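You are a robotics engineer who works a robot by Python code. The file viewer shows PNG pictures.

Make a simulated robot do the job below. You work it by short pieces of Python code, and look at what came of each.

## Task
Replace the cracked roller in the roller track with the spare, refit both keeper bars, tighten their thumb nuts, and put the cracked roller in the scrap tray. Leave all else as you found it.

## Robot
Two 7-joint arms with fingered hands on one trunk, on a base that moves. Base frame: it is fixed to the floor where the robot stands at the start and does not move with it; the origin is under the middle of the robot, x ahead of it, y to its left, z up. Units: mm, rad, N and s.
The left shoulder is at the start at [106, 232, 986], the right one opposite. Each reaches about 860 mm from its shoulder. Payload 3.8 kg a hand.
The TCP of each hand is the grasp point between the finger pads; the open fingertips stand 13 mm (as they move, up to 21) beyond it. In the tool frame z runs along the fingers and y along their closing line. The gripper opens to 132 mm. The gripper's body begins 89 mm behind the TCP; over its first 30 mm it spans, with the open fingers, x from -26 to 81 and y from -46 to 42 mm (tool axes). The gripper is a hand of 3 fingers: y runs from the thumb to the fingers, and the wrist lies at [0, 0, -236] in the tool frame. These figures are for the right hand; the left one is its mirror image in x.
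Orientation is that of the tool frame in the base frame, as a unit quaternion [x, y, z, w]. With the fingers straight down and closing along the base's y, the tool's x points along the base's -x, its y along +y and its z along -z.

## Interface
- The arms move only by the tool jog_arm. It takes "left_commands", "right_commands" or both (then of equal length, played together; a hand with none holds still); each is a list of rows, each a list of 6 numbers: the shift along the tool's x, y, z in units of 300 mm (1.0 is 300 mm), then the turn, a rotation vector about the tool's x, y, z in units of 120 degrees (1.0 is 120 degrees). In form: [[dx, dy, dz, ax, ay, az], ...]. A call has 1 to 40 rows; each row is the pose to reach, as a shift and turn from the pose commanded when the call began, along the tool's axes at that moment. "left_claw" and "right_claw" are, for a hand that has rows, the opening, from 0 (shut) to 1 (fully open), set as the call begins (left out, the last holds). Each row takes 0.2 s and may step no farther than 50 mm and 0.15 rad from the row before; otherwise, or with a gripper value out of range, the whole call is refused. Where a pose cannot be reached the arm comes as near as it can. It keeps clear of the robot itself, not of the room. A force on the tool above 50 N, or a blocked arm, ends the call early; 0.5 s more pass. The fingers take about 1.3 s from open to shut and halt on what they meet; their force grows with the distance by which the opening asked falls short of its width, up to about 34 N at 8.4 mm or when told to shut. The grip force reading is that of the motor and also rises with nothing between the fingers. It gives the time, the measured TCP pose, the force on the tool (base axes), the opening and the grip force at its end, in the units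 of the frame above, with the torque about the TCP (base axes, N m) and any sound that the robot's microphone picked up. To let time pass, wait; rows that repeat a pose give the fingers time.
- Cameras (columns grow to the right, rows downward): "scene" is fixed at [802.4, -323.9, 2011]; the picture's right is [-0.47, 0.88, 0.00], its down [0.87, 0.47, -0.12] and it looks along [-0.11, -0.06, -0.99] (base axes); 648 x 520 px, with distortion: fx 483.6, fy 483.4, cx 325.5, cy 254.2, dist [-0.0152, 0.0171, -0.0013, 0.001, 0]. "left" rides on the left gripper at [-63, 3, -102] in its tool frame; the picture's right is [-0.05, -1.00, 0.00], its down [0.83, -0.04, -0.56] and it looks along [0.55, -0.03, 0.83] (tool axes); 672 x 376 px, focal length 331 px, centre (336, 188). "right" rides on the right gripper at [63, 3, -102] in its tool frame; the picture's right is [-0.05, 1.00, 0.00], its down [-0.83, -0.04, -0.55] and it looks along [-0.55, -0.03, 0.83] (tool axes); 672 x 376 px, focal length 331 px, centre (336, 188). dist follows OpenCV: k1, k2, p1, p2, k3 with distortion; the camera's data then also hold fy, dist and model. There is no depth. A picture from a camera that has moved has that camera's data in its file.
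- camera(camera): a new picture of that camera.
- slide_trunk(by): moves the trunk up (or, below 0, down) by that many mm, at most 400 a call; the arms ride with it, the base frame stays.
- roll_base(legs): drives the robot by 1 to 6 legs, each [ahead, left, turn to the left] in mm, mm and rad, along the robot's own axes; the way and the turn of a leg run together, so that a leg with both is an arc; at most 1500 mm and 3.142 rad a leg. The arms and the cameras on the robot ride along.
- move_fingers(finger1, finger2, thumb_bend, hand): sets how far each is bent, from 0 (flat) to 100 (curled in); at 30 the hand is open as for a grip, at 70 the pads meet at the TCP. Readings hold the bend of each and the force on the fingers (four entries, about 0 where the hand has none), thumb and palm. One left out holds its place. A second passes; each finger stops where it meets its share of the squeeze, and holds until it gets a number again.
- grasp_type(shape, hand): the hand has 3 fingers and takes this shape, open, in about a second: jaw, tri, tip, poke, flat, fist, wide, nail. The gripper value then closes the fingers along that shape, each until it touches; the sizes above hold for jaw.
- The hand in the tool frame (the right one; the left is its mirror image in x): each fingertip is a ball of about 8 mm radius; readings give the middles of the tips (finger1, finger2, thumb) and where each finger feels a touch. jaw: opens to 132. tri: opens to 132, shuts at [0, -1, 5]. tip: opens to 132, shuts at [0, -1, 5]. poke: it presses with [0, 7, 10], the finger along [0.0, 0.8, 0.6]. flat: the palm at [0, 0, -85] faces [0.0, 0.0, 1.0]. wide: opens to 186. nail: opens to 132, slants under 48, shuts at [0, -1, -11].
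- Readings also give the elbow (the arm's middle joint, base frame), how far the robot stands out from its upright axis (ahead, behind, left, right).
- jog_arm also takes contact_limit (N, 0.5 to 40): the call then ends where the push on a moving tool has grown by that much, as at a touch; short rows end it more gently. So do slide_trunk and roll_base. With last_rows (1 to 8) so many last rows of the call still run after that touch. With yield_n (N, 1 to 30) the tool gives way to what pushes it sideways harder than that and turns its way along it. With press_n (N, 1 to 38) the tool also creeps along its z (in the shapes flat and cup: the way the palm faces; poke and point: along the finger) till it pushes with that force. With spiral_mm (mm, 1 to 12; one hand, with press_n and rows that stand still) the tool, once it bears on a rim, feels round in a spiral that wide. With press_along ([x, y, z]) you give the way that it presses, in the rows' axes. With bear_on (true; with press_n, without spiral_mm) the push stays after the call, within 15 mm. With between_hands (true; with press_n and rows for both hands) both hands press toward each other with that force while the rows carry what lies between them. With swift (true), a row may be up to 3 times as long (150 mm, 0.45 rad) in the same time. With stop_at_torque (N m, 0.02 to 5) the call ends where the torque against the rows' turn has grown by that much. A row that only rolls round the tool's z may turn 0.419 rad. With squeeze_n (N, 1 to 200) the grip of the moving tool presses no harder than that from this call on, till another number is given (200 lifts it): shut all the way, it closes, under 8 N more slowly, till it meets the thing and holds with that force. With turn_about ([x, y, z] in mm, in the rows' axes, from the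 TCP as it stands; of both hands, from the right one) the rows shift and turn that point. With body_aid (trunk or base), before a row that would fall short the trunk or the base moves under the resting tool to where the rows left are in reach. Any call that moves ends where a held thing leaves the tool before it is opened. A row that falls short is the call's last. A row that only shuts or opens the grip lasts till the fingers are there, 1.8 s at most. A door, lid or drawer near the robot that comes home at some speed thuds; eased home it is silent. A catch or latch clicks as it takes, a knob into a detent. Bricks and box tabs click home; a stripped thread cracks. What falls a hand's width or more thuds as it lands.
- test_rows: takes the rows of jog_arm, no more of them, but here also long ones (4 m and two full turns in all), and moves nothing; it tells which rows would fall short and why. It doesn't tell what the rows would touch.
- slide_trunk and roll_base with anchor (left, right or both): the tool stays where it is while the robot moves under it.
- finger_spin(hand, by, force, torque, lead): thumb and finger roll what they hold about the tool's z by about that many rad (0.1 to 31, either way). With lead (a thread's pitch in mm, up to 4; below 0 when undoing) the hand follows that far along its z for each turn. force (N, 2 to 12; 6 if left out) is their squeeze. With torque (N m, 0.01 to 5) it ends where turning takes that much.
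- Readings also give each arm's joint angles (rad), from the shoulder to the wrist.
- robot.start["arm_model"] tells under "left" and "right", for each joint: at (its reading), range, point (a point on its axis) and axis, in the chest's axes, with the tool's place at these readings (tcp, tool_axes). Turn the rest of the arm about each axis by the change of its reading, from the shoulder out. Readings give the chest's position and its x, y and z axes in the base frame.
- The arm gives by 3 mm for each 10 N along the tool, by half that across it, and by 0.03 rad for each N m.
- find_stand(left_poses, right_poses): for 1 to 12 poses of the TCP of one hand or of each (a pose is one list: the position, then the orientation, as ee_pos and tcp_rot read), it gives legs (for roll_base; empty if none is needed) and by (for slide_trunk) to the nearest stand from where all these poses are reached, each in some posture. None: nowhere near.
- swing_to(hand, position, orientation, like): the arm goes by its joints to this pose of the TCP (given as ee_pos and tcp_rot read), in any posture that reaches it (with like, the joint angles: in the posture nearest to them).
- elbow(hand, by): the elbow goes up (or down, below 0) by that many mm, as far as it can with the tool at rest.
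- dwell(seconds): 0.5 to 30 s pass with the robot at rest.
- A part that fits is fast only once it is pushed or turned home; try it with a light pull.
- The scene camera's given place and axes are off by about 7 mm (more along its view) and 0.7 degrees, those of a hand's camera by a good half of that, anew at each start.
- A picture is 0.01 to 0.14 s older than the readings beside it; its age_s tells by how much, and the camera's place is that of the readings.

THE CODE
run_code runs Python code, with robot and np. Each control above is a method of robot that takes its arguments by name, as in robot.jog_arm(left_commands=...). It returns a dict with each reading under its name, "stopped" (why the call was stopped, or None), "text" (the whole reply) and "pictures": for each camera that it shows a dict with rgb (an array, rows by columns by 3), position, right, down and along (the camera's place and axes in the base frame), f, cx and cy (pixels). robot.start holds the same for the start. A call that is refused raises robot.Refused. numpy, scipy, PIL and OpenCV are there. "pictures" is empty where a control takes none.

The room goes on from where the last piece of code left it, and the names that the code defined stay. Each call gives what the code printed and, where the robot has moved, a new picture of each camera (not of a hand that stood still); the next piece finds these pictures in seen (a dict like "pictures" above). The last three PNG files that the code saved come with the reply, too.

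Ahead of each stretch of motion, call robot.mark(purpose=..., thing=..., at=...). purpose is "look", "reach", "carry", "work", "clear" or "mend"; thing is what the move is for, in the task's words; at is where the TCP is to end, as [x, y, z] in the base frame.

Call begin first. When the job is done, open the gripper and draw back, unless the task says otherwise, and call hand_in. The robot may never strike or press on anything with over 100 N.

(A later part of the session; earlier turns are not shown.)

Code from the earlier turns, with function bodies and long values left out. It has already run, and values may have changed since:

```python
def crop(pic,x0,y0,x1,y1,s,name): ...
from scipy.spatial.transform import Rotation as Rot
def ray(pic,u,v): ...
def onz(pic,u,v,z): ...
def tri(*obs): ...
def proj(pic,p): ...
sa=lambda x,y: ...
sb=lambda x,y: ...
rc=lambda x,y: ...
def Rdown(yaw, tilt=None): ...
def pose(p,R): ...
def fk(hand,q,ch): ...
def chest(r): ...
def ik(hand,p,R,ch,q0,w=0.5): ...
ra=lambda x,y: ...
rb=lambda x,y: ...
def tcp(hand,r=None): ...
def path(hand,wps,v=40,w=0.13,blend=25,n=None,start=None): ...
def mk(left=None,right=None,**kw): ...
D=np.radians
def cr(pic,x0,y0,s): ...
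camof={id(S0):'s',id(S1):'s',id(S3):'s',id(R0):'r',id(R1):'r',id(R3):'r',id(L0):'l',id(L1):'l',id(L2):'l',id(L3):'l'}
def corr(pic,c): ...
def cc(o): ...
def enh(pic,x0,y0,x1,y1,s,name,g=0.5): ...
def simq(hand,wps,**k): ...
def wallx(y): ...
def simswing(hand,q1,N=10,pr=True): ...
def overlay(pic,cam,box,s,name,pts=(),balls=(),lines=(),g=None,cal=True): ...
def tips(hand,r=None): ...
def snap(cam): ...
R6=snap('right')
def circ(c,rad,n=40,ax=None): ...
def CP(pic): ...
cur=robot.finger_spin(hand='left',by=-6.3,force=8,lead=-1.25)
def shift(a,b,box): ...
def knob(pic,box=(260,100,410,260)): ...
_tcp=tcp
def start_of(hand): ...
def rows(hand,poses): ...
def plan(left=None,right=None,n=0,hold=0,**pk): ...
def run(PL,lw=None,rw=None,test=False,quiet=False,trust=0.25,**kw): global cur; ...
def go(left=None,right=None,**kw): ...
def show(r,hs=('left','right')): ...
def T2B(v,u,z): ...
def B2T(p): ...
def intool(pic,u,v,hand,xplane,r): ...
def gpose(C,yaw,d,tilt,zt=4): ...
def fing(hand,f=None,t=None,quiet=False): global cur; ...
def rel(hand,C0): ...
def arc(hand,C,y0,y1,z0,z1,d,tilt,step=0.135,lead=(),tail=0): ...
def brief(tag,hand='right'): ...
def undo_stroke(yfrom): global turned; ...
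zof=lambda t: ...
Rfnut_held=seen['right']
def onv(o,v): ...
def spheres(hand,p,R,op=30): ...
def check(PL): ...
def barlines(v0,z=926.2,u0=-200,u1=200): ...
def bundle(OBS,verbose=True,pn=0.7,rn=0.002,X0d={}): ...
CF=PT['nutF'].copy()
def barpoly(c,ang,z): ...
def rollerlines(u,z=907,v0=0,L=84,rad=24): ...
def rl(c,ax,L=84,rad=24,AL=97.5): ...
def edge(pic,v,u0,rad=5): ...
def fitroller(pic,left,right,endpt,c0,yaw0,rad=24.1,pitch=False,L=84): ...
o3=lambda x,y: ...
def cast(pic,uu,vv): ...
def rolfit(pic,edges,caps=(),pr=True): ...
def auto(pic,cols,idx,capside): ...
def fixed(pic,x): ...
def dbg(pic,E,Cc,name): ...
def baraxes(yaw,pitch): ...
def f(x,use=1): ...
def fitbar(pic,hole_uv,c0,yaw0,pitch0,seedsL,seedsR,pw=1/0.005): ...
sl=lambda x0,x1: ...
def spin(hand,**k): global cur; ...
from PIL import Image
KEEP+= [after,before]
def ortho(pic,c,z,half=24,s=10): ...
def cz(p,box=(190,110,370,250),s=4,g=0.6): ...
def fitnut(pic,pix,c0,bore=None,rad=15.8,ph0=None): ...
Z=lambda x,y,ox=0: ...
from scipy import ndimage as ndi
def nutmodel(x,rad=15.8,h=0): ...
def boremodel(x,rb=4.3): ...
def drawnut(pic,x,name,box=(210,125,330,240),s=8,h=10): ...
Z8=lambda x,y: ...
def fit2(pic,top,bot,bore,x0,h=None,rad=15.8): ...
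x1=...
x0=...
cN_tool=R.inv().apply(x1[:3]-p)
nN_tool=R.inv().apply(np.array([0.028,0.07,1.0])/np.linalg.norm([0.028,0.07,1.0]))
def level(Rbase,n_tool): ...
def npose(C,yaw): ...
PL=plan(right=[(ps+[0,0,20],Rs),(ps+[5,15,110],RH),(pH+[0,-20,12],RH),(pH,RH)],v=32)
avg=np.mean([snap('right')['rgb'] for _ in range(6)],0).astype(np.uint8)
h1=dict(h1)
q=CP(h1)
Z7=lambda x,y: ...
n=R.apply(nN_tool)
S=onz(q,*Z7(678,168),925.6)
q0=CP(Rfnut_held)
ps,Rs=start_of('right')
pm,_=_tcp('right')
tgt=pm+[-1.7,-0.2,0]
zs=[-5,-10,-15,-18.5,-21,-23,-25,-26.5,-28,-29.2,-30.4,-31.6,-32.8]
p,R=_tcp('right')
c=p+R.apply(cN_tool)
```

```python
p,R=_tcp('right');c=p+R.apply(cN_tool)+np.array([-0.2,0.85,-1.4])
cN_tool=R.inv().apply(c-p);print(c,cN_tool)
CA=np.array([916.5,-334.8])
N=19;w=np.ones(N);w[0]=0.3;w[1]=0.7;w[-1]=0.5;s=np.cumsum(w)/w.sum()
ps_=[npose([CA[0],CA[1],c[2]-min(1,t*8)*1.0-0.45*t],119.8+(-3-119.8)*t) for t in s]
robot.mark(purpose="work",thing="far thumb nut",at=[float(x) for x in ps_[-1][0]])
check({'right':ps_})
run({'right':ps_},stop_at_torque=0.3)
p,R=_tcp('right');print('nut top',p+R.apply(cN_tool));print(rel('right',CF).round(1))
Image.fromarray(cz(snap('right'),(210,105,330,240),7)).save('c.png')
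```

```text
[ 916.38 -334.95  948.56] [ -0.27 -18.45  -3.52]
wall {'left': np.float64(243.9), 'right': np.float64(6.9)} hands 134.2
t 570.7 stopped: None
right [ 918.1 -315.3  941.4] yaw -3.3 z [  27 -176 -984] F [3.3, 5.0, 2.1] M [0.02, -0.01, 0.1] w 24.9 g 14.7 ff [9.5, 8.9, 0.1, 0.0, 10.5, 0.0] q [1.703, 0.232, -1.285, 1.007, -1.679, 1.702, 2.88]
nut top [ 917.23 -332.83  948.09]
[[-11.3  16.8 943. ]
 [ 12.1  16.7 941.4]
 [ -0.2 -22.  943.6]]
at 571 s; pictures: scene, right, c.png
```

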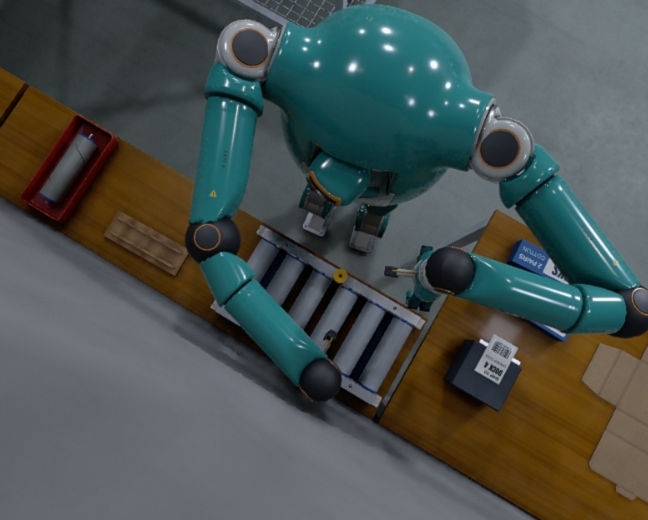

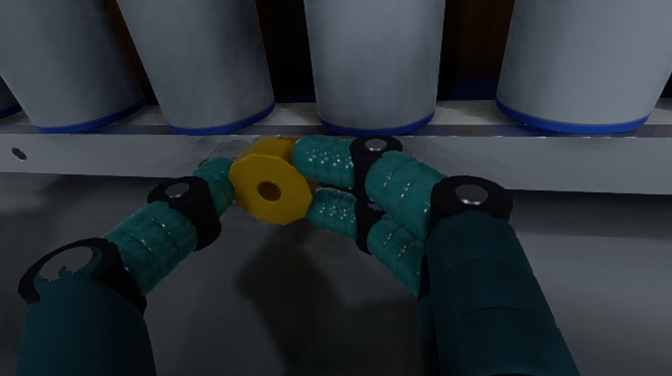

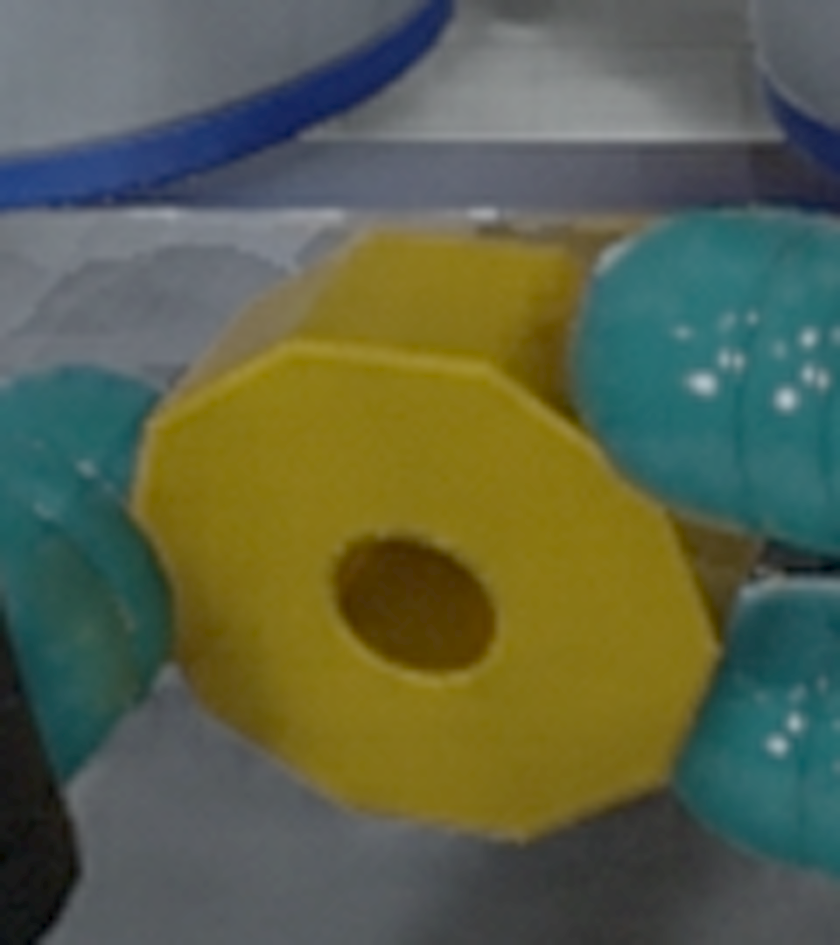

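```python
CA=np.array([917.2,-333.9]);turned=123.0;TOT=1465.0
def zC(t): return 937.6+1.25*max(0,(TOT-t))/360
FP=[]
def stroke(lim=0.35,y1=-3):
    global turned
    fing('right',f=72.7,t=48,quiet=True)
    z=zC(turned)
    y_now=np.degrees(np.arctan2(*( (lambda y:(-y[0],y[1]))(start_of('right')[1].apply([0,1,0])) )))
    PL=arc('right',CA,y_now,120,max(z+0.3,938.6),max(z,938.0),19,6)
    run(PL,quiet=True);brief(' back')
    if cur['stopped']: return False
    FP.append((turned,snap('right')))
    fing('right',f=81,t=55.5,quiet=True);brief(' shut')
    ff=cur['right_finger forces']
    if min(ff[0]+ff[1],ff[4])<3: print('poor grip');return False
    z=max(z,938.0)
    run(arc('right',CA,120,y1,z,z-0.43,19,6),quiet=True,stop_at_torque=lim);brief(' turn')
    y=_tcp('right')[1].apply([0,1,0]);turned+=120-np.degrees(np.arctan2(-y[0],y[1]));print('turned',round(turned))
    return not cur['stopped']
for i in range(3):
    if not stroke(): break
Image.fromarray(np.hstack([cz(p,(200,110,350,240),3) for _,p in FP])).save('o.png')
```

```text
back 575.8 None [ 898.7 -344.8  944.3] F [-0.4, 0.3, 0.2] Mz -0.01 ff [0.0, 0.0] 0.1 z [940.9 940.1 945.4] r [28.1 27.8 24.2]
 shut 576.6 None [ 901.7 -343.8  943.8] F [3.9, 2.3, -0.5] Mz 0.02 ff [5.7, 6.0] 16.5 z [943.9 943.2 943.2] r [22.6 22.3 22.1]
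 turn 580.4 None [ 919.2 -316.4  942.5] F [-0.4, -3.8, 0.3] Mz 0.0 ff [6.7, 6.7] 16.2 z [942.7 943.7 942.2] r [20.3 21.3 23.4]
turned 246
 back 585.4 None [ 902.2 -345.2  942.3] F [0.1, -0.7, -0.1] Mz -0.02 ff [0.0, 0.0] 0.0 z [939.3 938.  943.3] r [27.7 25.3 27.9]
 shut 586.2 None [ 902.3 -344.9  942. ] F [0.5, 1.1, -0.4] Mz 0.0 ff [5.7, 6.7] 12.2 z [942.9 942.8 941.2] r [22.6 19.8 21.8]
 turn 590.0 None [ 918.4 -316.   942.4] F [1.1, -3.6, -0.2] Mz 0.09 ff [5.7, 7.8] 12.7 z [944.4 943.2 942. ] r [20.2 20.3 22.6]
turned 370
 back 595.1 None [ 899.8 -343.6  942.5] F [-0.5, -0.3, 0.4] Mz 0.02 ff [0.0, 0.0] 0.0 z [938.8 939.3 942.8] r [26.4 27.  26.4]
 shut 595.9 None [ 899.8 -343.6  942.5] F [2.2, 0.6, 0.2] Mz -0.02 ff [5.0, 5.1] 12.8 z [943.1 942.9 942. ] r [24.1 23.  20.2]
 turn 599.7 None [ 918.3 -315.   940.1] F [0.5, -2.3, 0.0] Mz 0.02 ff [4.9, 5.4] 12.4 z [941.5 940.5 939.4] r [21.4 21.8 21.7]
turned 493
at 600 s; pictures: scene, right, o.png
```

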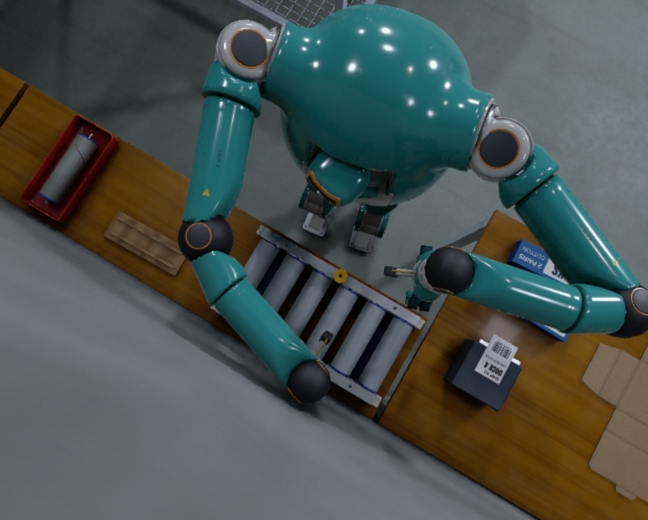

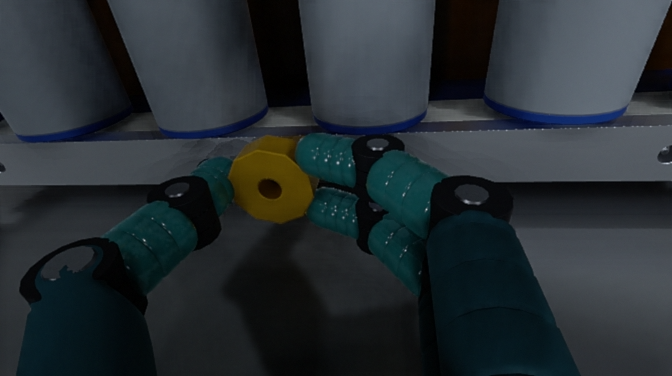

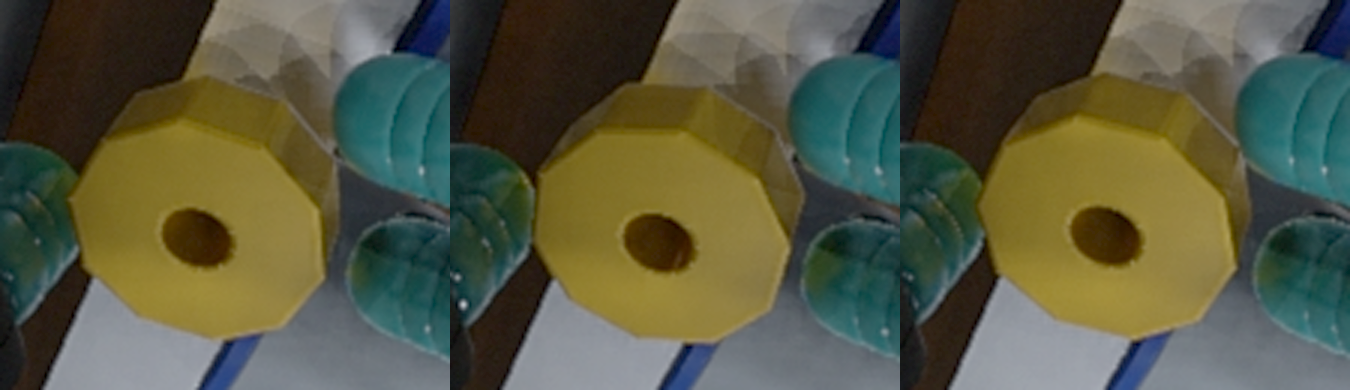

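```python
for i in range(5):
    if not stroke(): break
Image.fromarray(np.vstack([np.hstack([cz(p,(200,110,350,240),2.4) for _,p in FP[k:k+4]]) for k in (0,4)])).save('o.png')
for t,p in FP:
    a=p['rgb'].astype(float)
    # dark bore blob centre
    sub=a[170:205,250:290];m=(sub[...,0]<0.72*np.median(a[195:210,250:285,0]))
    lab,nl=ndi.label(m);k=np.argmax(ndi.sum(m,lab,range(1,nl+1)))+1;cy,cx=ndi.center_of_mass(lab==k)
    q=CP(p);o=np.array(q['position']);d=onz(q,cx+250,cy+170,940)-o
    s=((CA-o[:2])@d[:2])/(d[:2]@d[:2]);print(round(t),round(cx+250,1),round(cy+170,1),(o+s*d).round(1))
```

```text
back 604.4 None [ 899.6 -344.   944.6] F [0.2, 0.2, -0.4] Mz -0.01 ff [0.0, 0.0] 0.0 z [941.4 941.7 944.5] r [26.9 28.2 25.8]
 shut 605.5 None [ 901.7 -342.8  943.1] F [4.1, 1.4, -0.3] Mz 0.07 ff [6.7, 6.3] 17.0 z [942.2 943.5 942.3] r [21.4 21.  20.4]
 turn 609.3 None [ 918.4 -316.9  942.8] F [0.4, -6.0, 0.5] Mz 0.04 ff [7.5, 6.5] 18.0 z [942.  944.2 942.4] r [19.8 21.4 21.8]
turned 616
 back 614.2 None [ 900.6 -344.3  942.6] F [0.1, -0.2, -0.2] Mz -0.03 ff [0.0, 0.0] 0.1 z [939.7 939.2 943.1] r [28.5 25.5 26.8]
 shut 615.1 None [ 900.4 -344.5  942.1] F [0.2, 0.2, 0.7] Mz -0.01 ff [6.2, 6.4] 12.6 z [943.7 942.8 940.5] r [22.5 21.9 20.5]
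 turn 618.9 None [ 918.3 -315.3  942.6] F [0.9, -2.5, -0.2] Mz 0.03 ff [6.5, 6.5] 12.9 z [944.2 943.2 941.1] r [20.4 21.1 22.2]
turned 739
 back 623.9 None [ 898.8 -342.7  941.3] F [0.4, -0.7, -0.4] Mz 0.0 ff [0.0, 0.0] 0.1 z [937.5 938.1 942.4] r [27.7 27.8 24.9]
 shut 624.8 None [ 899.2 -342.3  941.1] F [1.5, 1.4, -0.7] Mz 0.01 ff [6.7, 5.5] 13.8 z [942.3 941.7 940.4] r [23.6 23.7 20.3]
 turn 628.5 None [ 919.5 -314.5  941. ] F [3.7, -1.2, 0.1] Mz 0.12 ff [6.5, 6.8] 14.2 z [942.2 941.6 940.3] r [23.  22.9 21.1]
turned 862
 back 633.5 None [ 900.6 -344.5  941.4] F [0.2, -0.1, 0.3] Mz -0.01 ff [0.1, 0.0] 0.1 z [938.  938.7 941.1] r [27.8 25.8 24.9]
 shut 634.3 None [ 901.  -344.2  941.1] F [1.5, 0.2, -0.5] Mz -0.01 ff [5.4, 5.4] 12.0 z [942.3 941.3 940. ] r [23.1 20.9 21. ]
 turn 638.1 None [ 918.6 -314.8  940.2] F [0.3, -2.7, -0.1] Mz 0.07 ff [5.5, 5.5] 13.4 z [941.3 940.4 939.3] r [21.8 21.3 21.5]
turned 985
 back 642.8 None [ 900.  -343.4  942.8] F [0.6, 0.2, 0.4] Mz 0.05 ff [0.0, 0.1] 0.0 z [939.8 939.2 943.7] r [27.8 27.9 26. ]
 shut 643.8 None [ 900.1 -343.9  941.2] F [0.0, 0.7, 0.2] Mz -0.03 ff [5.1, 5.8] 11.1 z [941.6 942.  940.7] r [24.3 24.  20.9]
 turn 647.6 None [ 918.1 -314.9  940.9] F [-1.3, -1.9, -0.5] Mz -0.03 ff [5.6, 5.4] 11.8 z [942.5 942.3 940.2] r [20.4 21.2 22.7]
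turned 1108
123 265.8 189.0 [ 915.8 -333.9  948.7]
246 269.6 190.7 [ 916.6 -333.9  947.1]
370 268.5 188.3 [ 915.6 -333.9  946.3]
493 270.0 186.1 [ 916.4 -333.9  945.7]
616 270.7 185.6 [ 916.5 -333.9  946.6]
739 267.7 185.8 [ 915.9 -333.9  945.4]
862 268.5 187.7 [ 916.4 -333.9  946. ]
985 272.0 182.9 [ 915.6 -333.9  946.8]
at 648 s; pictures: scene, o.png
```

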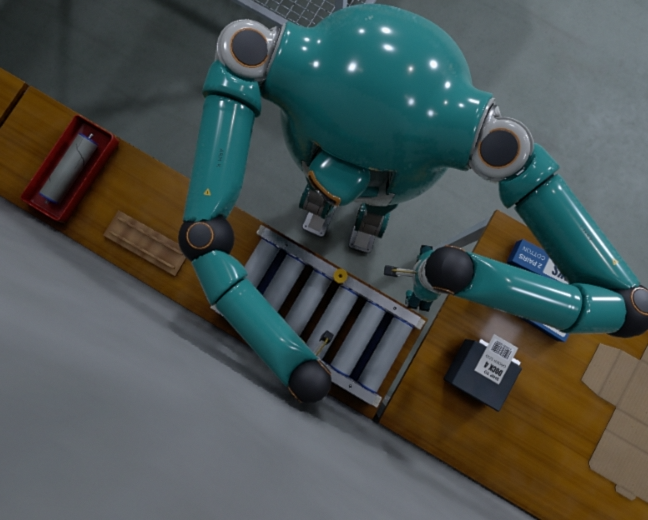

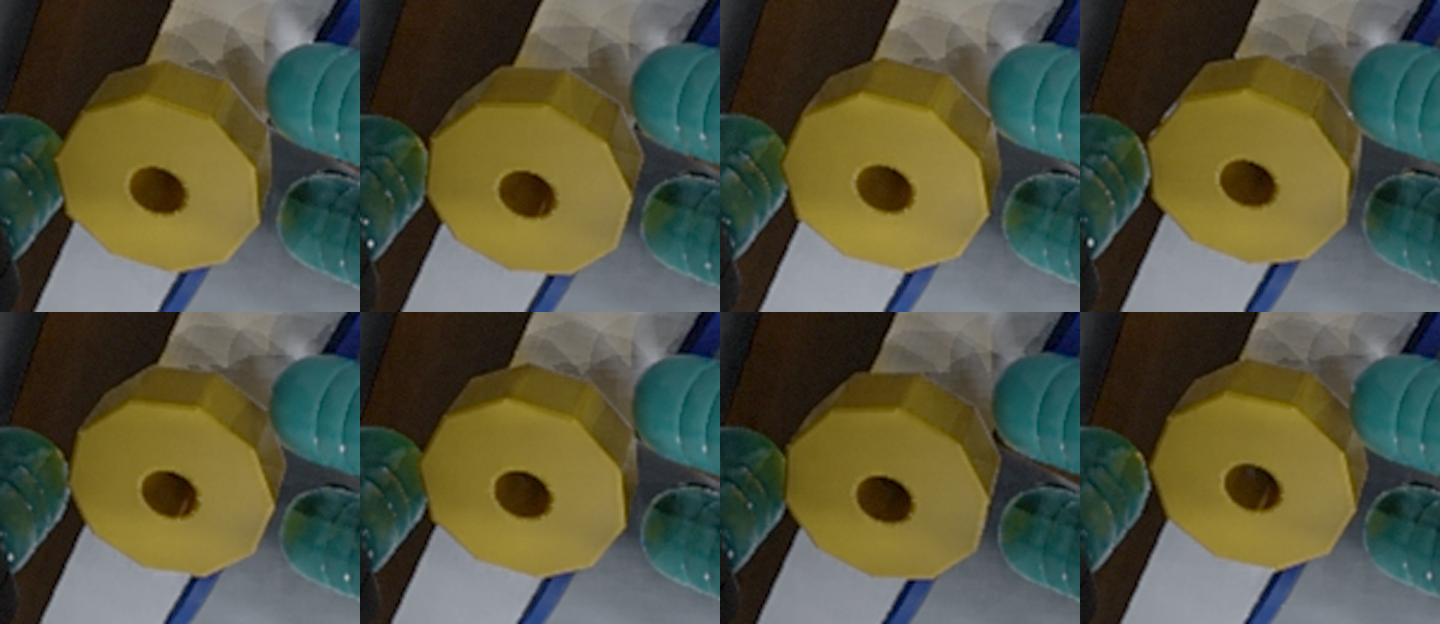

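```python
for i in range(2):
    if not stroke(lim=0.22): break
FP.append((turned,snap('right')))
Image.fromarray(np.hstack([cz(p,(200,110,350,240),3) for _,p in FP[-3:]])).save('o.png')
```

```text
back 652.7 None [ 900.8 -344.3  942. ] F [0.7, 0.0, -0.3] Mz -0.01 ff [0.0, 0.0] 0.1 z [938.8 937.9 943.1] r [27.  25.8 27.1]
 shut 653.8 None [ 899.8 -342.7  941.4] F [0.9, 0.8, -0.3] Mz 0.03 ff [6.1, 4.4] 11.3 z [941.1 941.9 940.5] r [22.3 23.2 21. ]
 turn 657.5 None [ 918.3 -314.9  939.6] F [0.7, -3.4, -0.4] Mz 0.05 ff [5.3, 4.4] 13.4 z [939.4 940.  938.7] r [21.8 22.  22. ]
turned 1231
 back 662.5 None [ 900.8 -344.2  940. ] F [-0.2, 0.6, 0.4] Mz -0.02 ff [0.1, 0.0] 0.1 z [936.3 937.2 940.7] r [25.9 26.5 27.1]
 shut 663.7 None [ 900.9 -342.1  940.2] F [4.0, 2.5, -0.1] Mz -0.03 ff [7.1, 5.8] 17.3 z [940.1 941.1 940.4] r [22.3 22.5 19.2]
 turn 667.4 None [ 919.9 -318.   938.9] F [-0.9, -7.9, 0.0] Mz 0.05 ff [7.9, 6.0] 18.4 z [938.8 939.8 939.2] r [19.3 21.1 22. ]
turned 1354
at 667 s; pictures: scene, o.png
```

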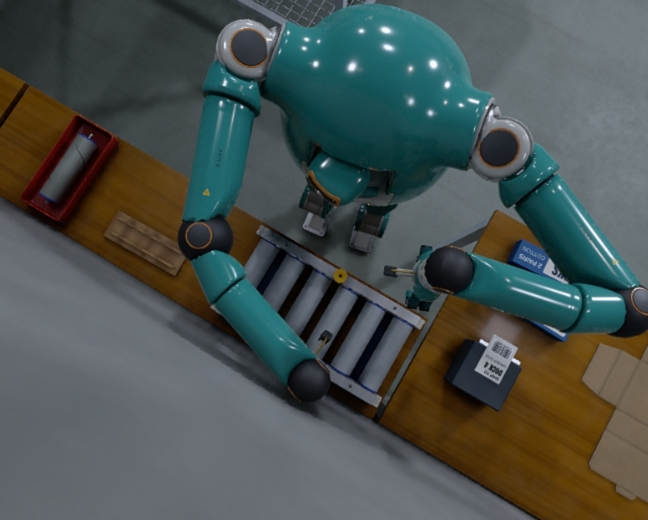

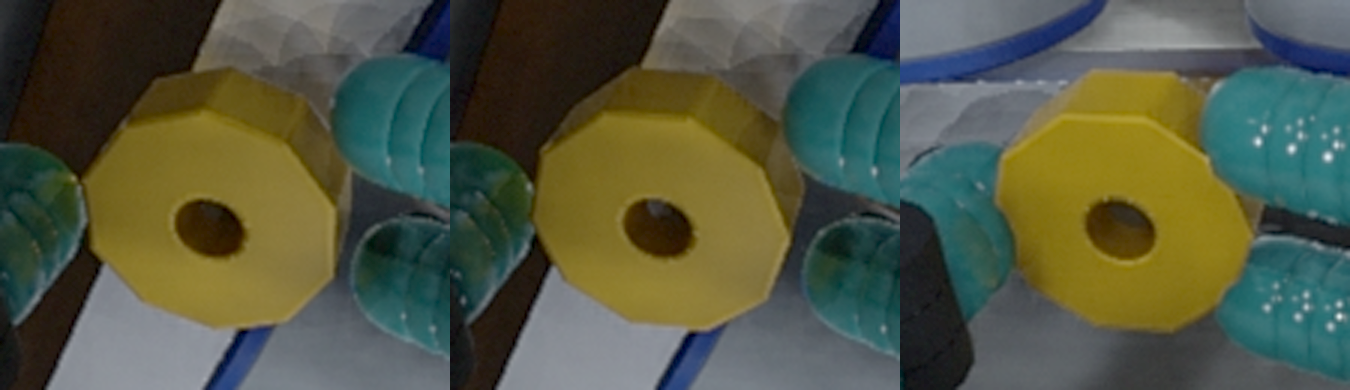

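```python
fing('right',f=72.7,t=48,quiet=True)
run(arc('right',CA,-3,120,938.6,937.7,19,6),quiet=True,squeeze_n=30);brief(' back')
FP.append((turned,snap('right')))
fing('right',f=84.5,t=60);brief(' shut')
b13=snap('right')
Image.fromarray(np.hstack([cz(p,(200,110,350,240),4) for p in (FP[-1][1],b13)])).save('o.png')
```

```text
back 672.4 None [ 901.8 -342.8  940.1] F [-0.3, -0.6, -0.2] Mz -0.02 ff [0.0, 0.0] 0.0 z [938.1 936.1 941.1] r [24.9 24.  28.5]
t 673.3 stopped: None
right [ 901.6 -341.2  939.2] yaw 119.9 z [  95   53 -994] F [1.04, 0.67, -0.08] M [0.13, -0.2, 0.0] w 26.7 g 20.6 ff [11.0, 9.1, 0.1, 0.0, 21.1, 0.0] q [1.63, 0.527, -1.302, 1.492, -1.676, 1.464, 0.923]
  bend [74.0, 75.0, 55.0] tips [[11.7, 0.7, -0.2], [-12.1, -0.2, 0.1], [-0.1, -39.8, 6.5]]
 shut 673.3 None [ 901.6 -341.2  939.2] F [2.6, 1.6, 0.1] Mz 0.0 ff [11.0, 9.1] 21.1 z [939.3 939.1 937.1] r [20.9 21.6 23. ]
at 673 s; pictures: scene, right, o.png
```

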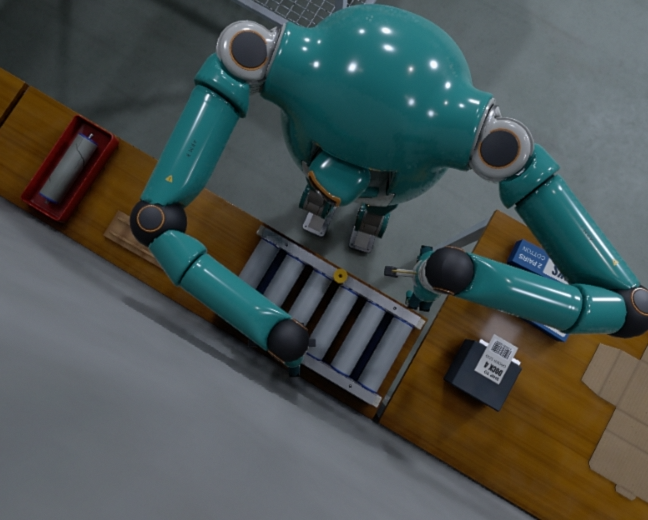

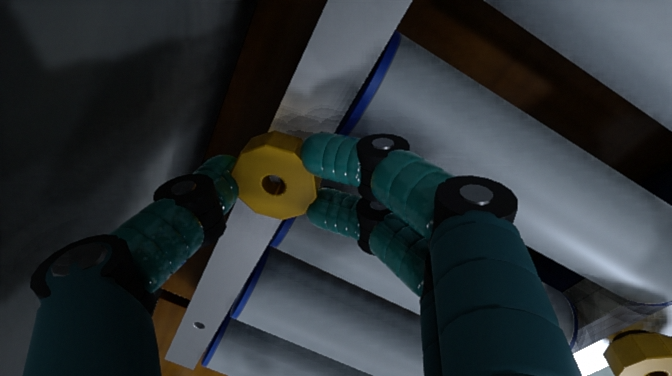

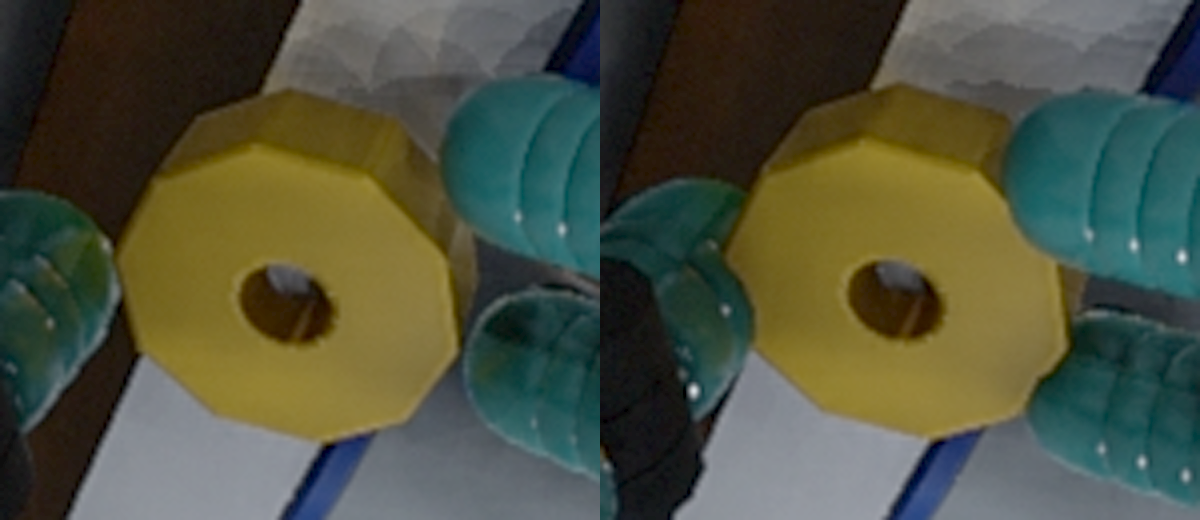

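```python
run(arc('right',CA,120,-3,937.7,937.4,19,6,step=0.085),stop_at_torque=0.35);brief(' turn')
y=_tcp('right')[1].apply([0,1,0]);yw=np.degrees(np.arctan2(-y[0],y[1]));turned+=120-yw;print('turned',round(turned))
a13=snap('right')
Image.fromarray(np.hstack([cz(p,(200,110,350,240),4) for p in (b13,a13)])).save('o.png')
```

```text
t 679.1 stopped: None
right [ 917.4 -315.4  938.9] yaw -3.1 z [  -5 -110 -994] F [0.4, -2.8, 0.4] M [-0.17, -0.04, 0.09] w 25.4 g 21.1 ff [11.9, 10.9, 0.1, 0.0, 20.4, 0.0] q [1.669, 0.264, -1.248, 1.033, -1.667, 1.669, 2.864]
 turn 679.1 None [ 917.4 -315.4  938.9] F [0.4, -2.8, 0.4] Mz 0.09 ff [11.9, 10.9] 20.4 z [940.3 940.7 936.8] r [21.2 20.3 22.2]
turned 1477
at 679 s; pictures: scene, right, o.png
```

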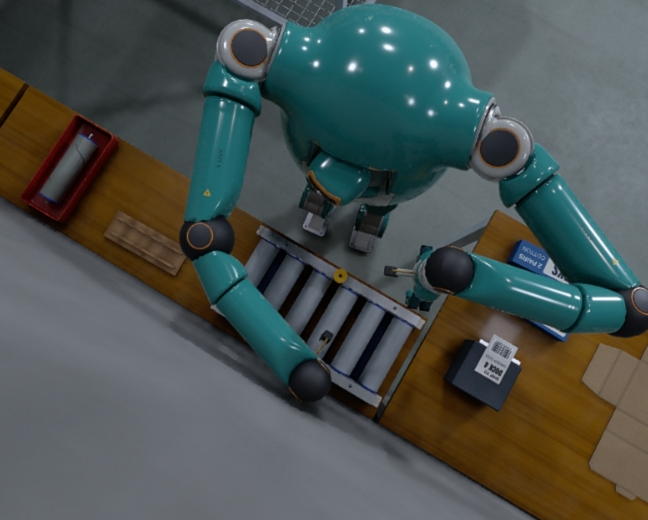

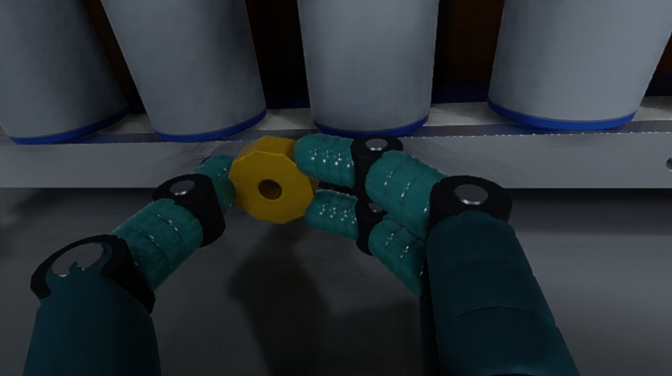

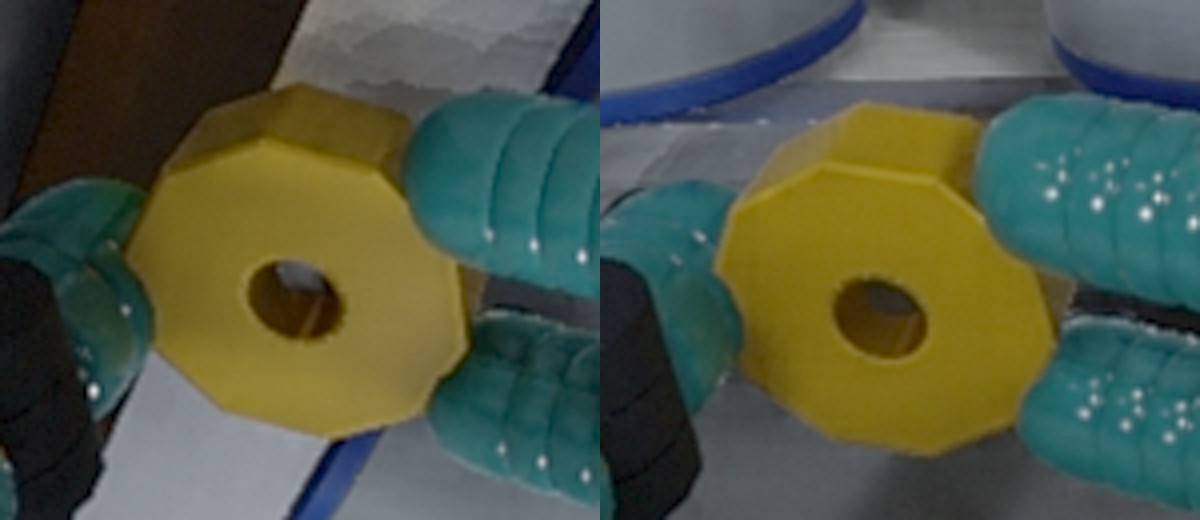

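```python
allp=[(k,v) for k,v in globals().items() if isinstance(v,dict) and 'rgb' in v]+[('K%d'%i,p) for i,p in enumerate(KEEP)]
for k,v in list(globals().items()):
    if isinstance(v,list) and k not in('KEEP','FP','allp'):
        for i,e in enumerate(v):
            if isinstance(e,dict) and 'rgb' in e: allp.append((k+str(i),e))
            if isinstance(e,tuple):
                for ee in e:
                    if isinstance(ee,dict) and 'rgb' in ee: allp.append((k+str(i),ee))
done=set();sel=[]
for k,p in allp:
    o=np.array(p['position'])
    if id(p) in done: continue
    done.add(id(p))
    if np.linalg.norm(o[:2]-CA)<110 and o[2]<1070: print(k,o.round(1),p.get('age_s'));sel.append((k,p))
```

```text
q [ 914.2 -407.6 1043. ] 0.046
R6 [ 851.1 -347.1 1044.4] 0.037
p [ 919.4 -403.  1044.3] 0.046
Rw80 [ 874.7 -392.2 1040.2] 0.039
Rfnut_held [ 920.  -405.5 1064. ] 0.052
Lx [ 895.  -394.9 1028.4] 0.036
Lg [ 895.3 -394.5 1028.7] 0.045
Lh [ 894.3 -393.7 1057.1] 0.033
pic [ 892.1 -393.1 1054.2] 0.029
L19 [ 895.3 -393.7 1030.1] 0.035
q0 [ 914.8 -410.2 1062.7] 0.052
h1 [ 918.5 -412.4 1066.9] 0.05
b13 [ 920.8 -403.  1041.8] 0.049
a13 [ 855.7 -299.1 1039.4] 0.041
K7 [ 853.5 -312.9 1048. ] 0.041
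K8 [ 853.9 -302.6 1039.1] 0.024
K11 [ 922.  -405.5 1044.4] 0.034
K12 [ 922.4 -405.7 1045.6] 0.026
K13 [ 920.  -405.5 1064. ] 0.052
K84 [ 918.5 -412.4 1066.9] 0.05
K85 [ 918.5 -412.4 1066.9] 0.05
K86 [ 918.5 -412.4 1066.9] 0.05
K87 [ 918.5 -412.4 1066.9] 0.05
K88 [ 918.5 -412.4 1066.9] 0.05
K89 [ 918.5 -412.4 1066.9] 0.05
K90 [ 918.5 -412.4 1066.9] 0.05
K92 [ 916.8 -412.8 1038.7] 0.024
K93 [ 852.  -290.8 1038.4] 0.02
K94 [ 919.  -406.3 1046.5] 0.049
K95 [ 921.7 -405.9 1043.8] 0.041
K96 [ 918.6 -406.  1044.2] 0.033
K97 [ 920.1 -405.8 1044.8] 0.043
K98 [ 920.5 -405.4 1044.9] 0.052
K99 [ 919.8 -404.5 1042.5] 0.044
K100 [ 920.5 -404.7 1042.4] 0.036
K102 [ 920.3 -405.1 1041.8] 0.037
K103 [ 920.5 -404.2 1041. ] 0.029
K104 [ 856.7 -299.4 1040.4] 0.041
K105 [ 920.9 -404.  1040.7] 0.02
at 679 s; pictures: none, as the robot has not moved
```

```python
def around(p,s=7,hw=45):
    camof.setdefault(id(p),'r');u,v=proj(CP(p),np.r_[CA,943.2]);u=int(u);v=int(v)
    return cz(p,(u-hw,v-hw,u+hw,v+hw),s/2)
Image.fromarray(np.hstack([around(p,8) for p in (R6,KEEP[7],KEEP[8],a13)])).save('o.png')
```

```text
at 679 s; pictures: o.png
```

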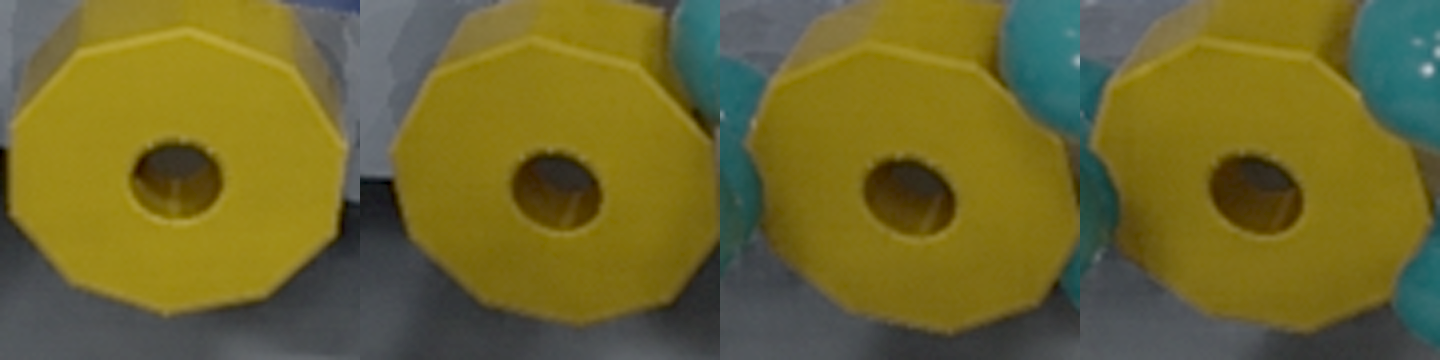

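```python
fing('right',f=72.7,t=48,quiet=True)
run(arc('right',CA,-3,75,938.4,937.4,19,6),quiet=True,squeeze_n=33);brief(' back')
o14=snap('right')
fing('right',f=87,t=63);brief(' shut')
b14=snap('right')
Image.fromarray(np.hstack([cz(p,(200,110,350,240),4) for p in (o14,b14)])).save('o.png')
```

```text
back 683.1 None [ 898.5 -329.2  940.5] F [0.5, 0.3, 0.0] Mz 0.02 ff [0.0, 0.1] 0.1 z [936.2 938.4 939.9] r [25.9 25.5 27.4]
t 684.2 stopped: None
right [ 899.2 -330.   939.2] yaw 74.8 z [ 103  -29 -994] F [2.14, -1.28, 0.03] M [-0.02, -0.19, -0.14] w 25.8 g 22.9 ff [9.7, 12.2, 0.0, 0.0, 24.2, 0.1] q [1.646, 0.429, -1.292, 1.398, -1.707, 1.555, 1.71]
  bend [75.0, 75.0, 56.0] tips [[12.7, 0.1, -1.2], [-11.6, 0.9, -0.7], [0.6, -38.1, 7.1]]
 shut 684.2 None [ 899.2 -330.   939.2] F [2.1, -3.0, 1.5] Mz -0.14 ff [9.7, 12.2] 24.2 z [940.4 939.8 936.2] r [23.2 21.8 20.5]
at 684 s; pictures: scene, right, o.png
```

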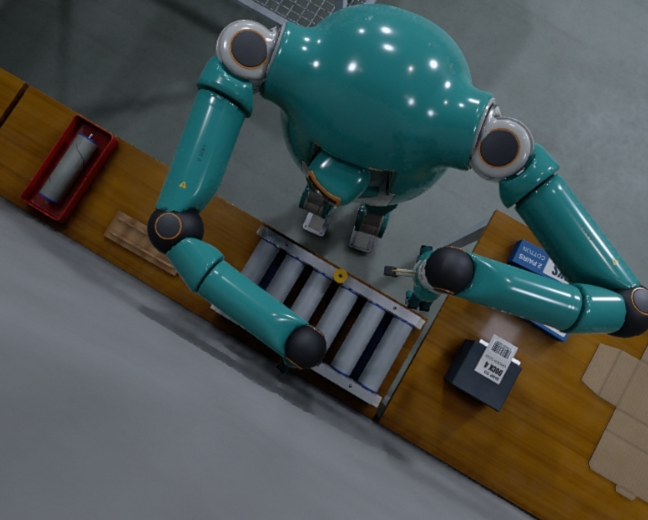

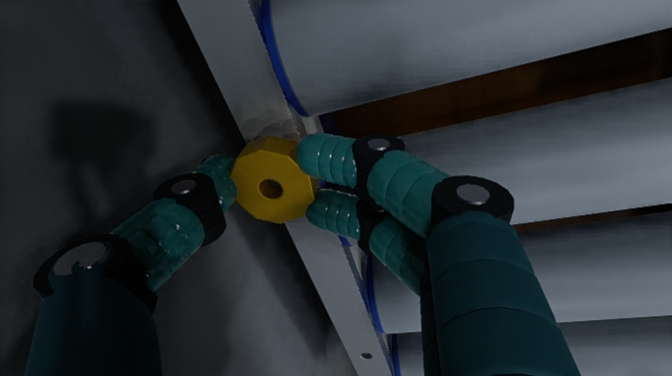

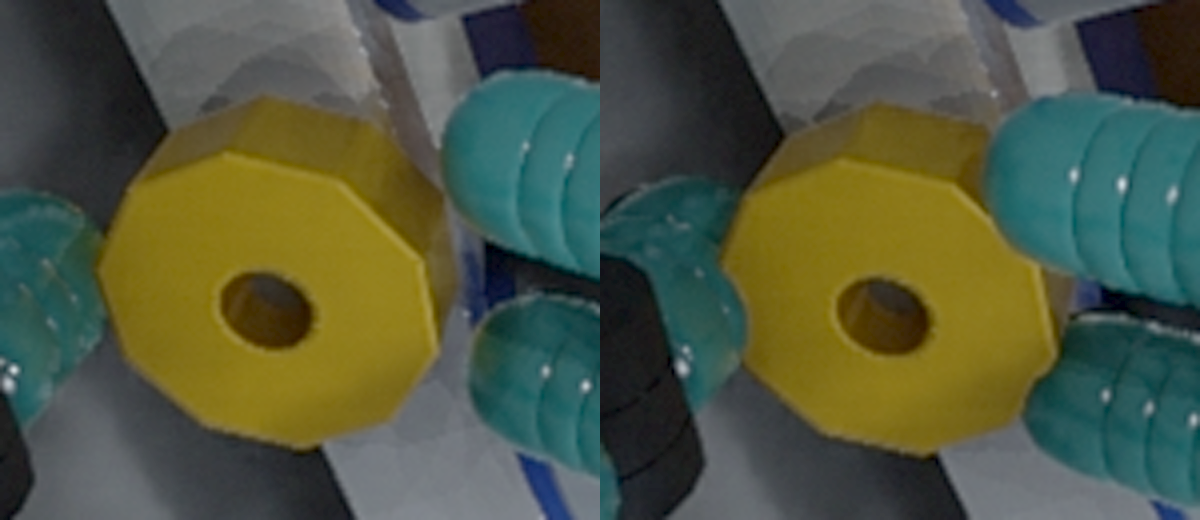

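```python
run(arc('right',CA,75,30,937.4,937.3,19,6,step=0.04),stop_at_torque=0.5);brief(' turn')
def Maxis():
    p,_=_tcp('right');r=np.r_[p[:2]-CA,0]/1000;return cur['right_moment'][2]+np.cross(r,cur['right_ft_force'])[2]
print('torque about stud',round(Maxis(),2))
a14=snap('right')
im=np.hstack([ortho(p,np.r_[CA,0],943.2,half=24,s=7.5) for p in (KEEP[8],a13,b14,a14)])
Image.fromarray((np.clip((im/255.)**0.6,0,1)*255).astype(np.uint8)).save('o.png')
```

```text
t 688.7 stopped: None
right [ 906.3 -318.9  938.2] yaw 30.3 z [  48  -94 -994] F [-4.5, -4.1, 1.8] M [-0.2, -0.05, 0.12] w 25.1 g 26.1 ff [16.4, 13.2, 0.1, 0.0, 23.7, 0.1] q [1.667, 0.319, -1.279, 1.189, -1.679, 1.628, 2.384]
 turn 688.7 None [ 906.3 -318.9  938.2] F [-4.5, -4.1, 1.8] Mz 0.12 ff [16.4, 13.2] 23.7 z [940.6 939.  935.2] r [21.2 19.5 20.7]
torque about stud 0.23
at 689 s; pictures: scene, right, o.png
```

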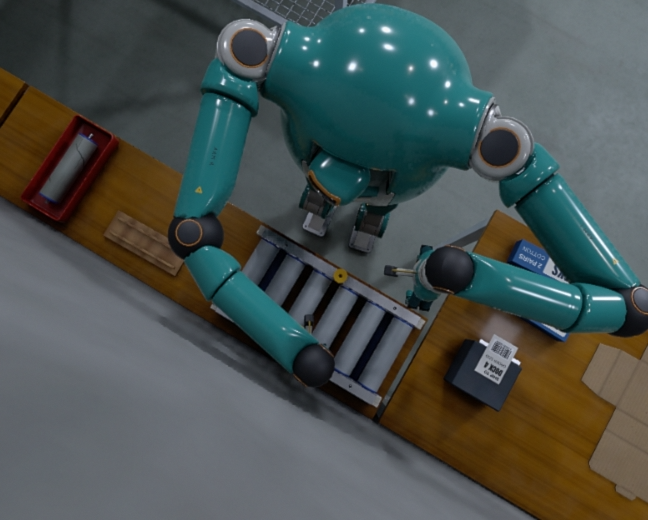

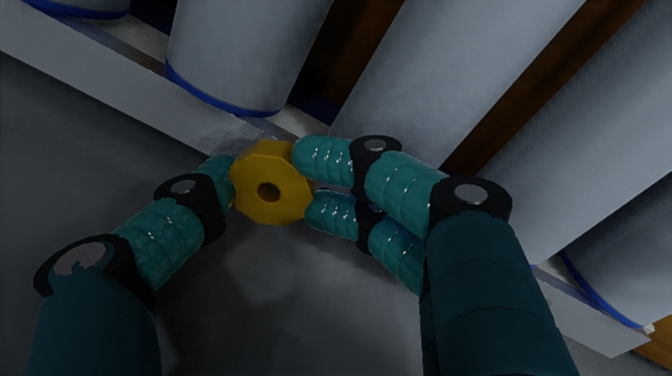

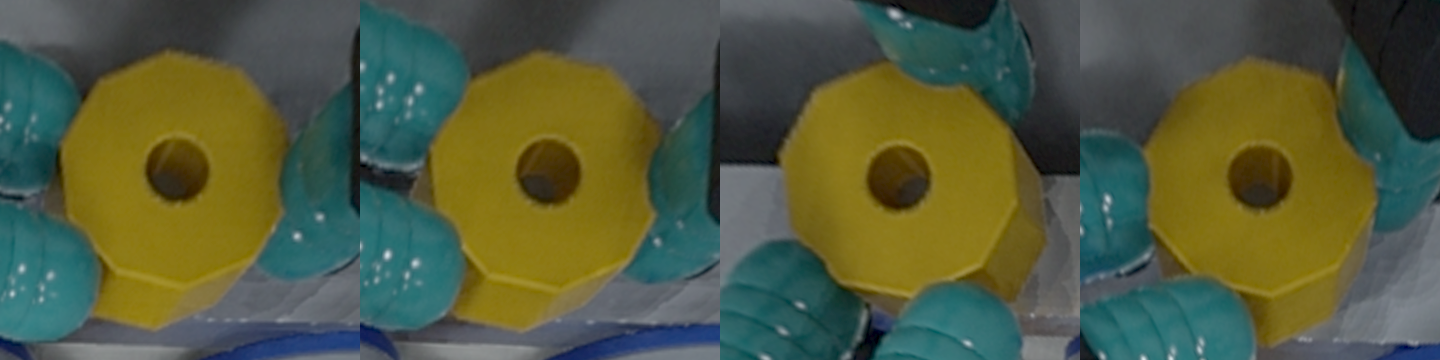

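```python
run(arc('right',CA,30,-3,937.3,937.2,19,6,step=0.04),stop_at_torque=0.3);brief(' turn')
print('torque about stud',round(Maxis(),2))
a15=snap('right')
im=np.hstack([ortho(p,np.r_[CA,0],943.2,half=24,s=10) for p in (b14,a14,a15)])
Image.fromarray((np.clip((im/255.)**0.6,0,1)*255).astype(np.uint8)).save('o.png')
```

```text
t 692.0 stopped: None
right [ 916.2 -314.6  938.3] yaw -1.9 z [  -8 -108 -994] F [-4.9, -3.2, -0.3] M [-0.05, 0.07, 0.3] w 24.5 g 26.7 ff [15.6, 12.5, 0.0, 0.0, 25.6, 0.0] q [1.674, 0.264, -1.26, 1.033, -1.653, 1.662, 2.847]
 turn 692.0 None [ 916.2 -314.6  938.3] F [-4.9, -3.2, -0.3] Mz 0.3 ff [15.6, 12.5] 25.6 z [940.9 940.7 935.4] r [21.4 21.3 19.9]
torque about stud 0.4
at 692 s; pictures: scene, right, o.png
```

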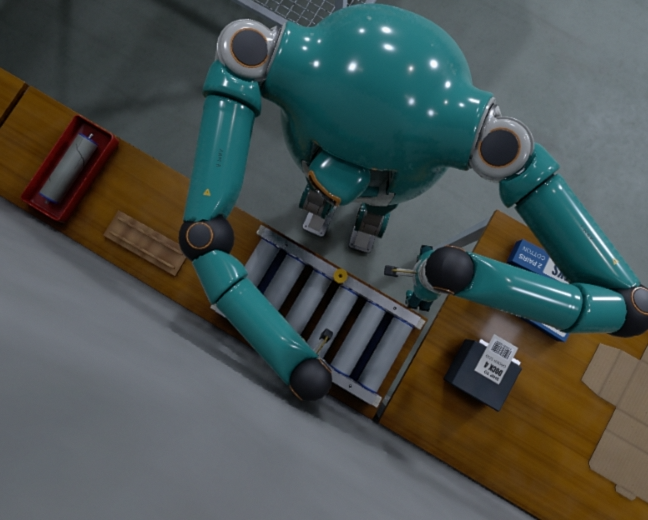

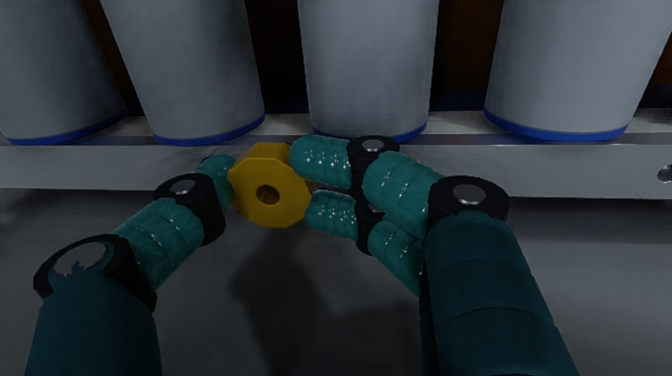

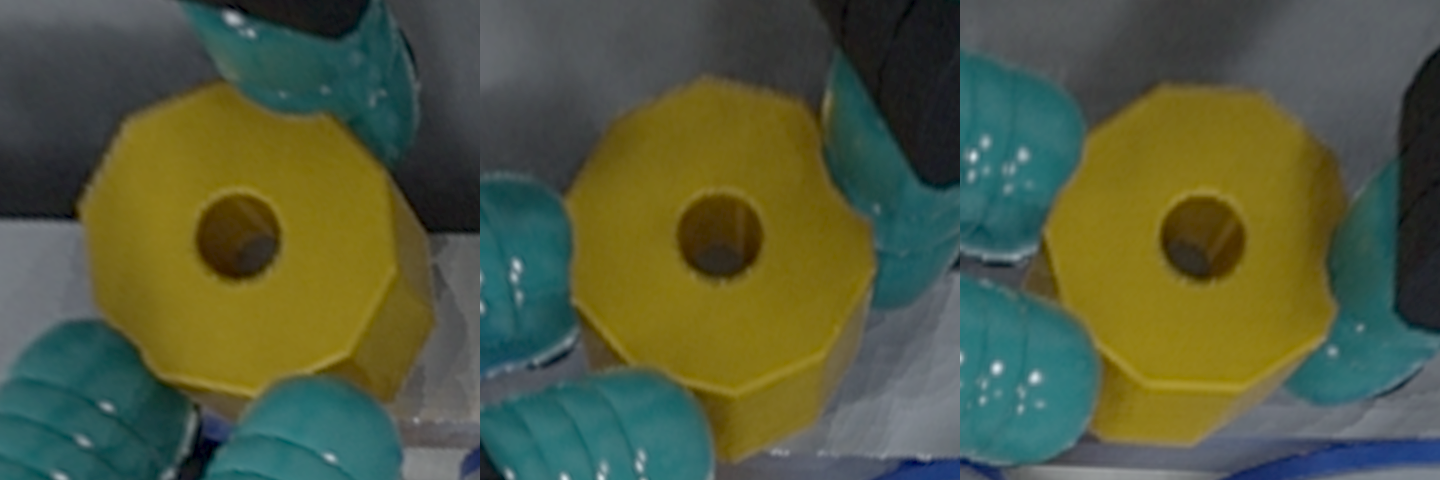

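```python
pE=[760,-520,1050]
robot.mark(purpose="clear",thing="far thumb nut",at=pE)
fing('right',f=72,t=47)
p,R=start_of('right')
PL=plan(right=[(p+[-2,0,35],R),(p+[-50,-25,85],Rdown(D(15))*Rot.from_euler('x',D(4))),(pE,Rdown(D(55)))],v=35)
check(PL);run(PL,test=True)
run(PL)
```

```text
t 693.2 stopped: None
right [ 917.8 -313.8  937.5] yaw -2.9 z [  -3 -104 -995] F [-0.43, -1.64, 1.96] M [0.03, 0.02, 0.02] w 43.7 g 0.0 ff [0.2, 0.0, 0.0, 0.1, 0.0, 0.0] q [1.676, 0.265, -1.258, 1.031, -1.655, 1.656, 2.864]
  bend [72.0, 73.0, 47.0] tips [[11.6, 4.3, 3.1], [-11.7, 2.8, 2.3], [-0.6, -53.5, 5.2]]
wall {'left': np.float64(244.1), 'right': np.float64(8.7)} hands 118.7
12 rows every row is in reach
t 696.2 stopped: None
right [ 761.3 -520.1 1050.6] yaw 54.9 z [   -6    -1 -1000] F [0.4, -0.2, -0.4] M [0.02, -0.01, -0.04] w 38.3 g 0.0 ff [0.0, 0.0, 0.0, 0.0, 0.0, 0.0] q [1.567, 1.084, -0.969, 2.251, -1.311, 1.721, 2.299]
at 696 s; pictures: scene, right
```

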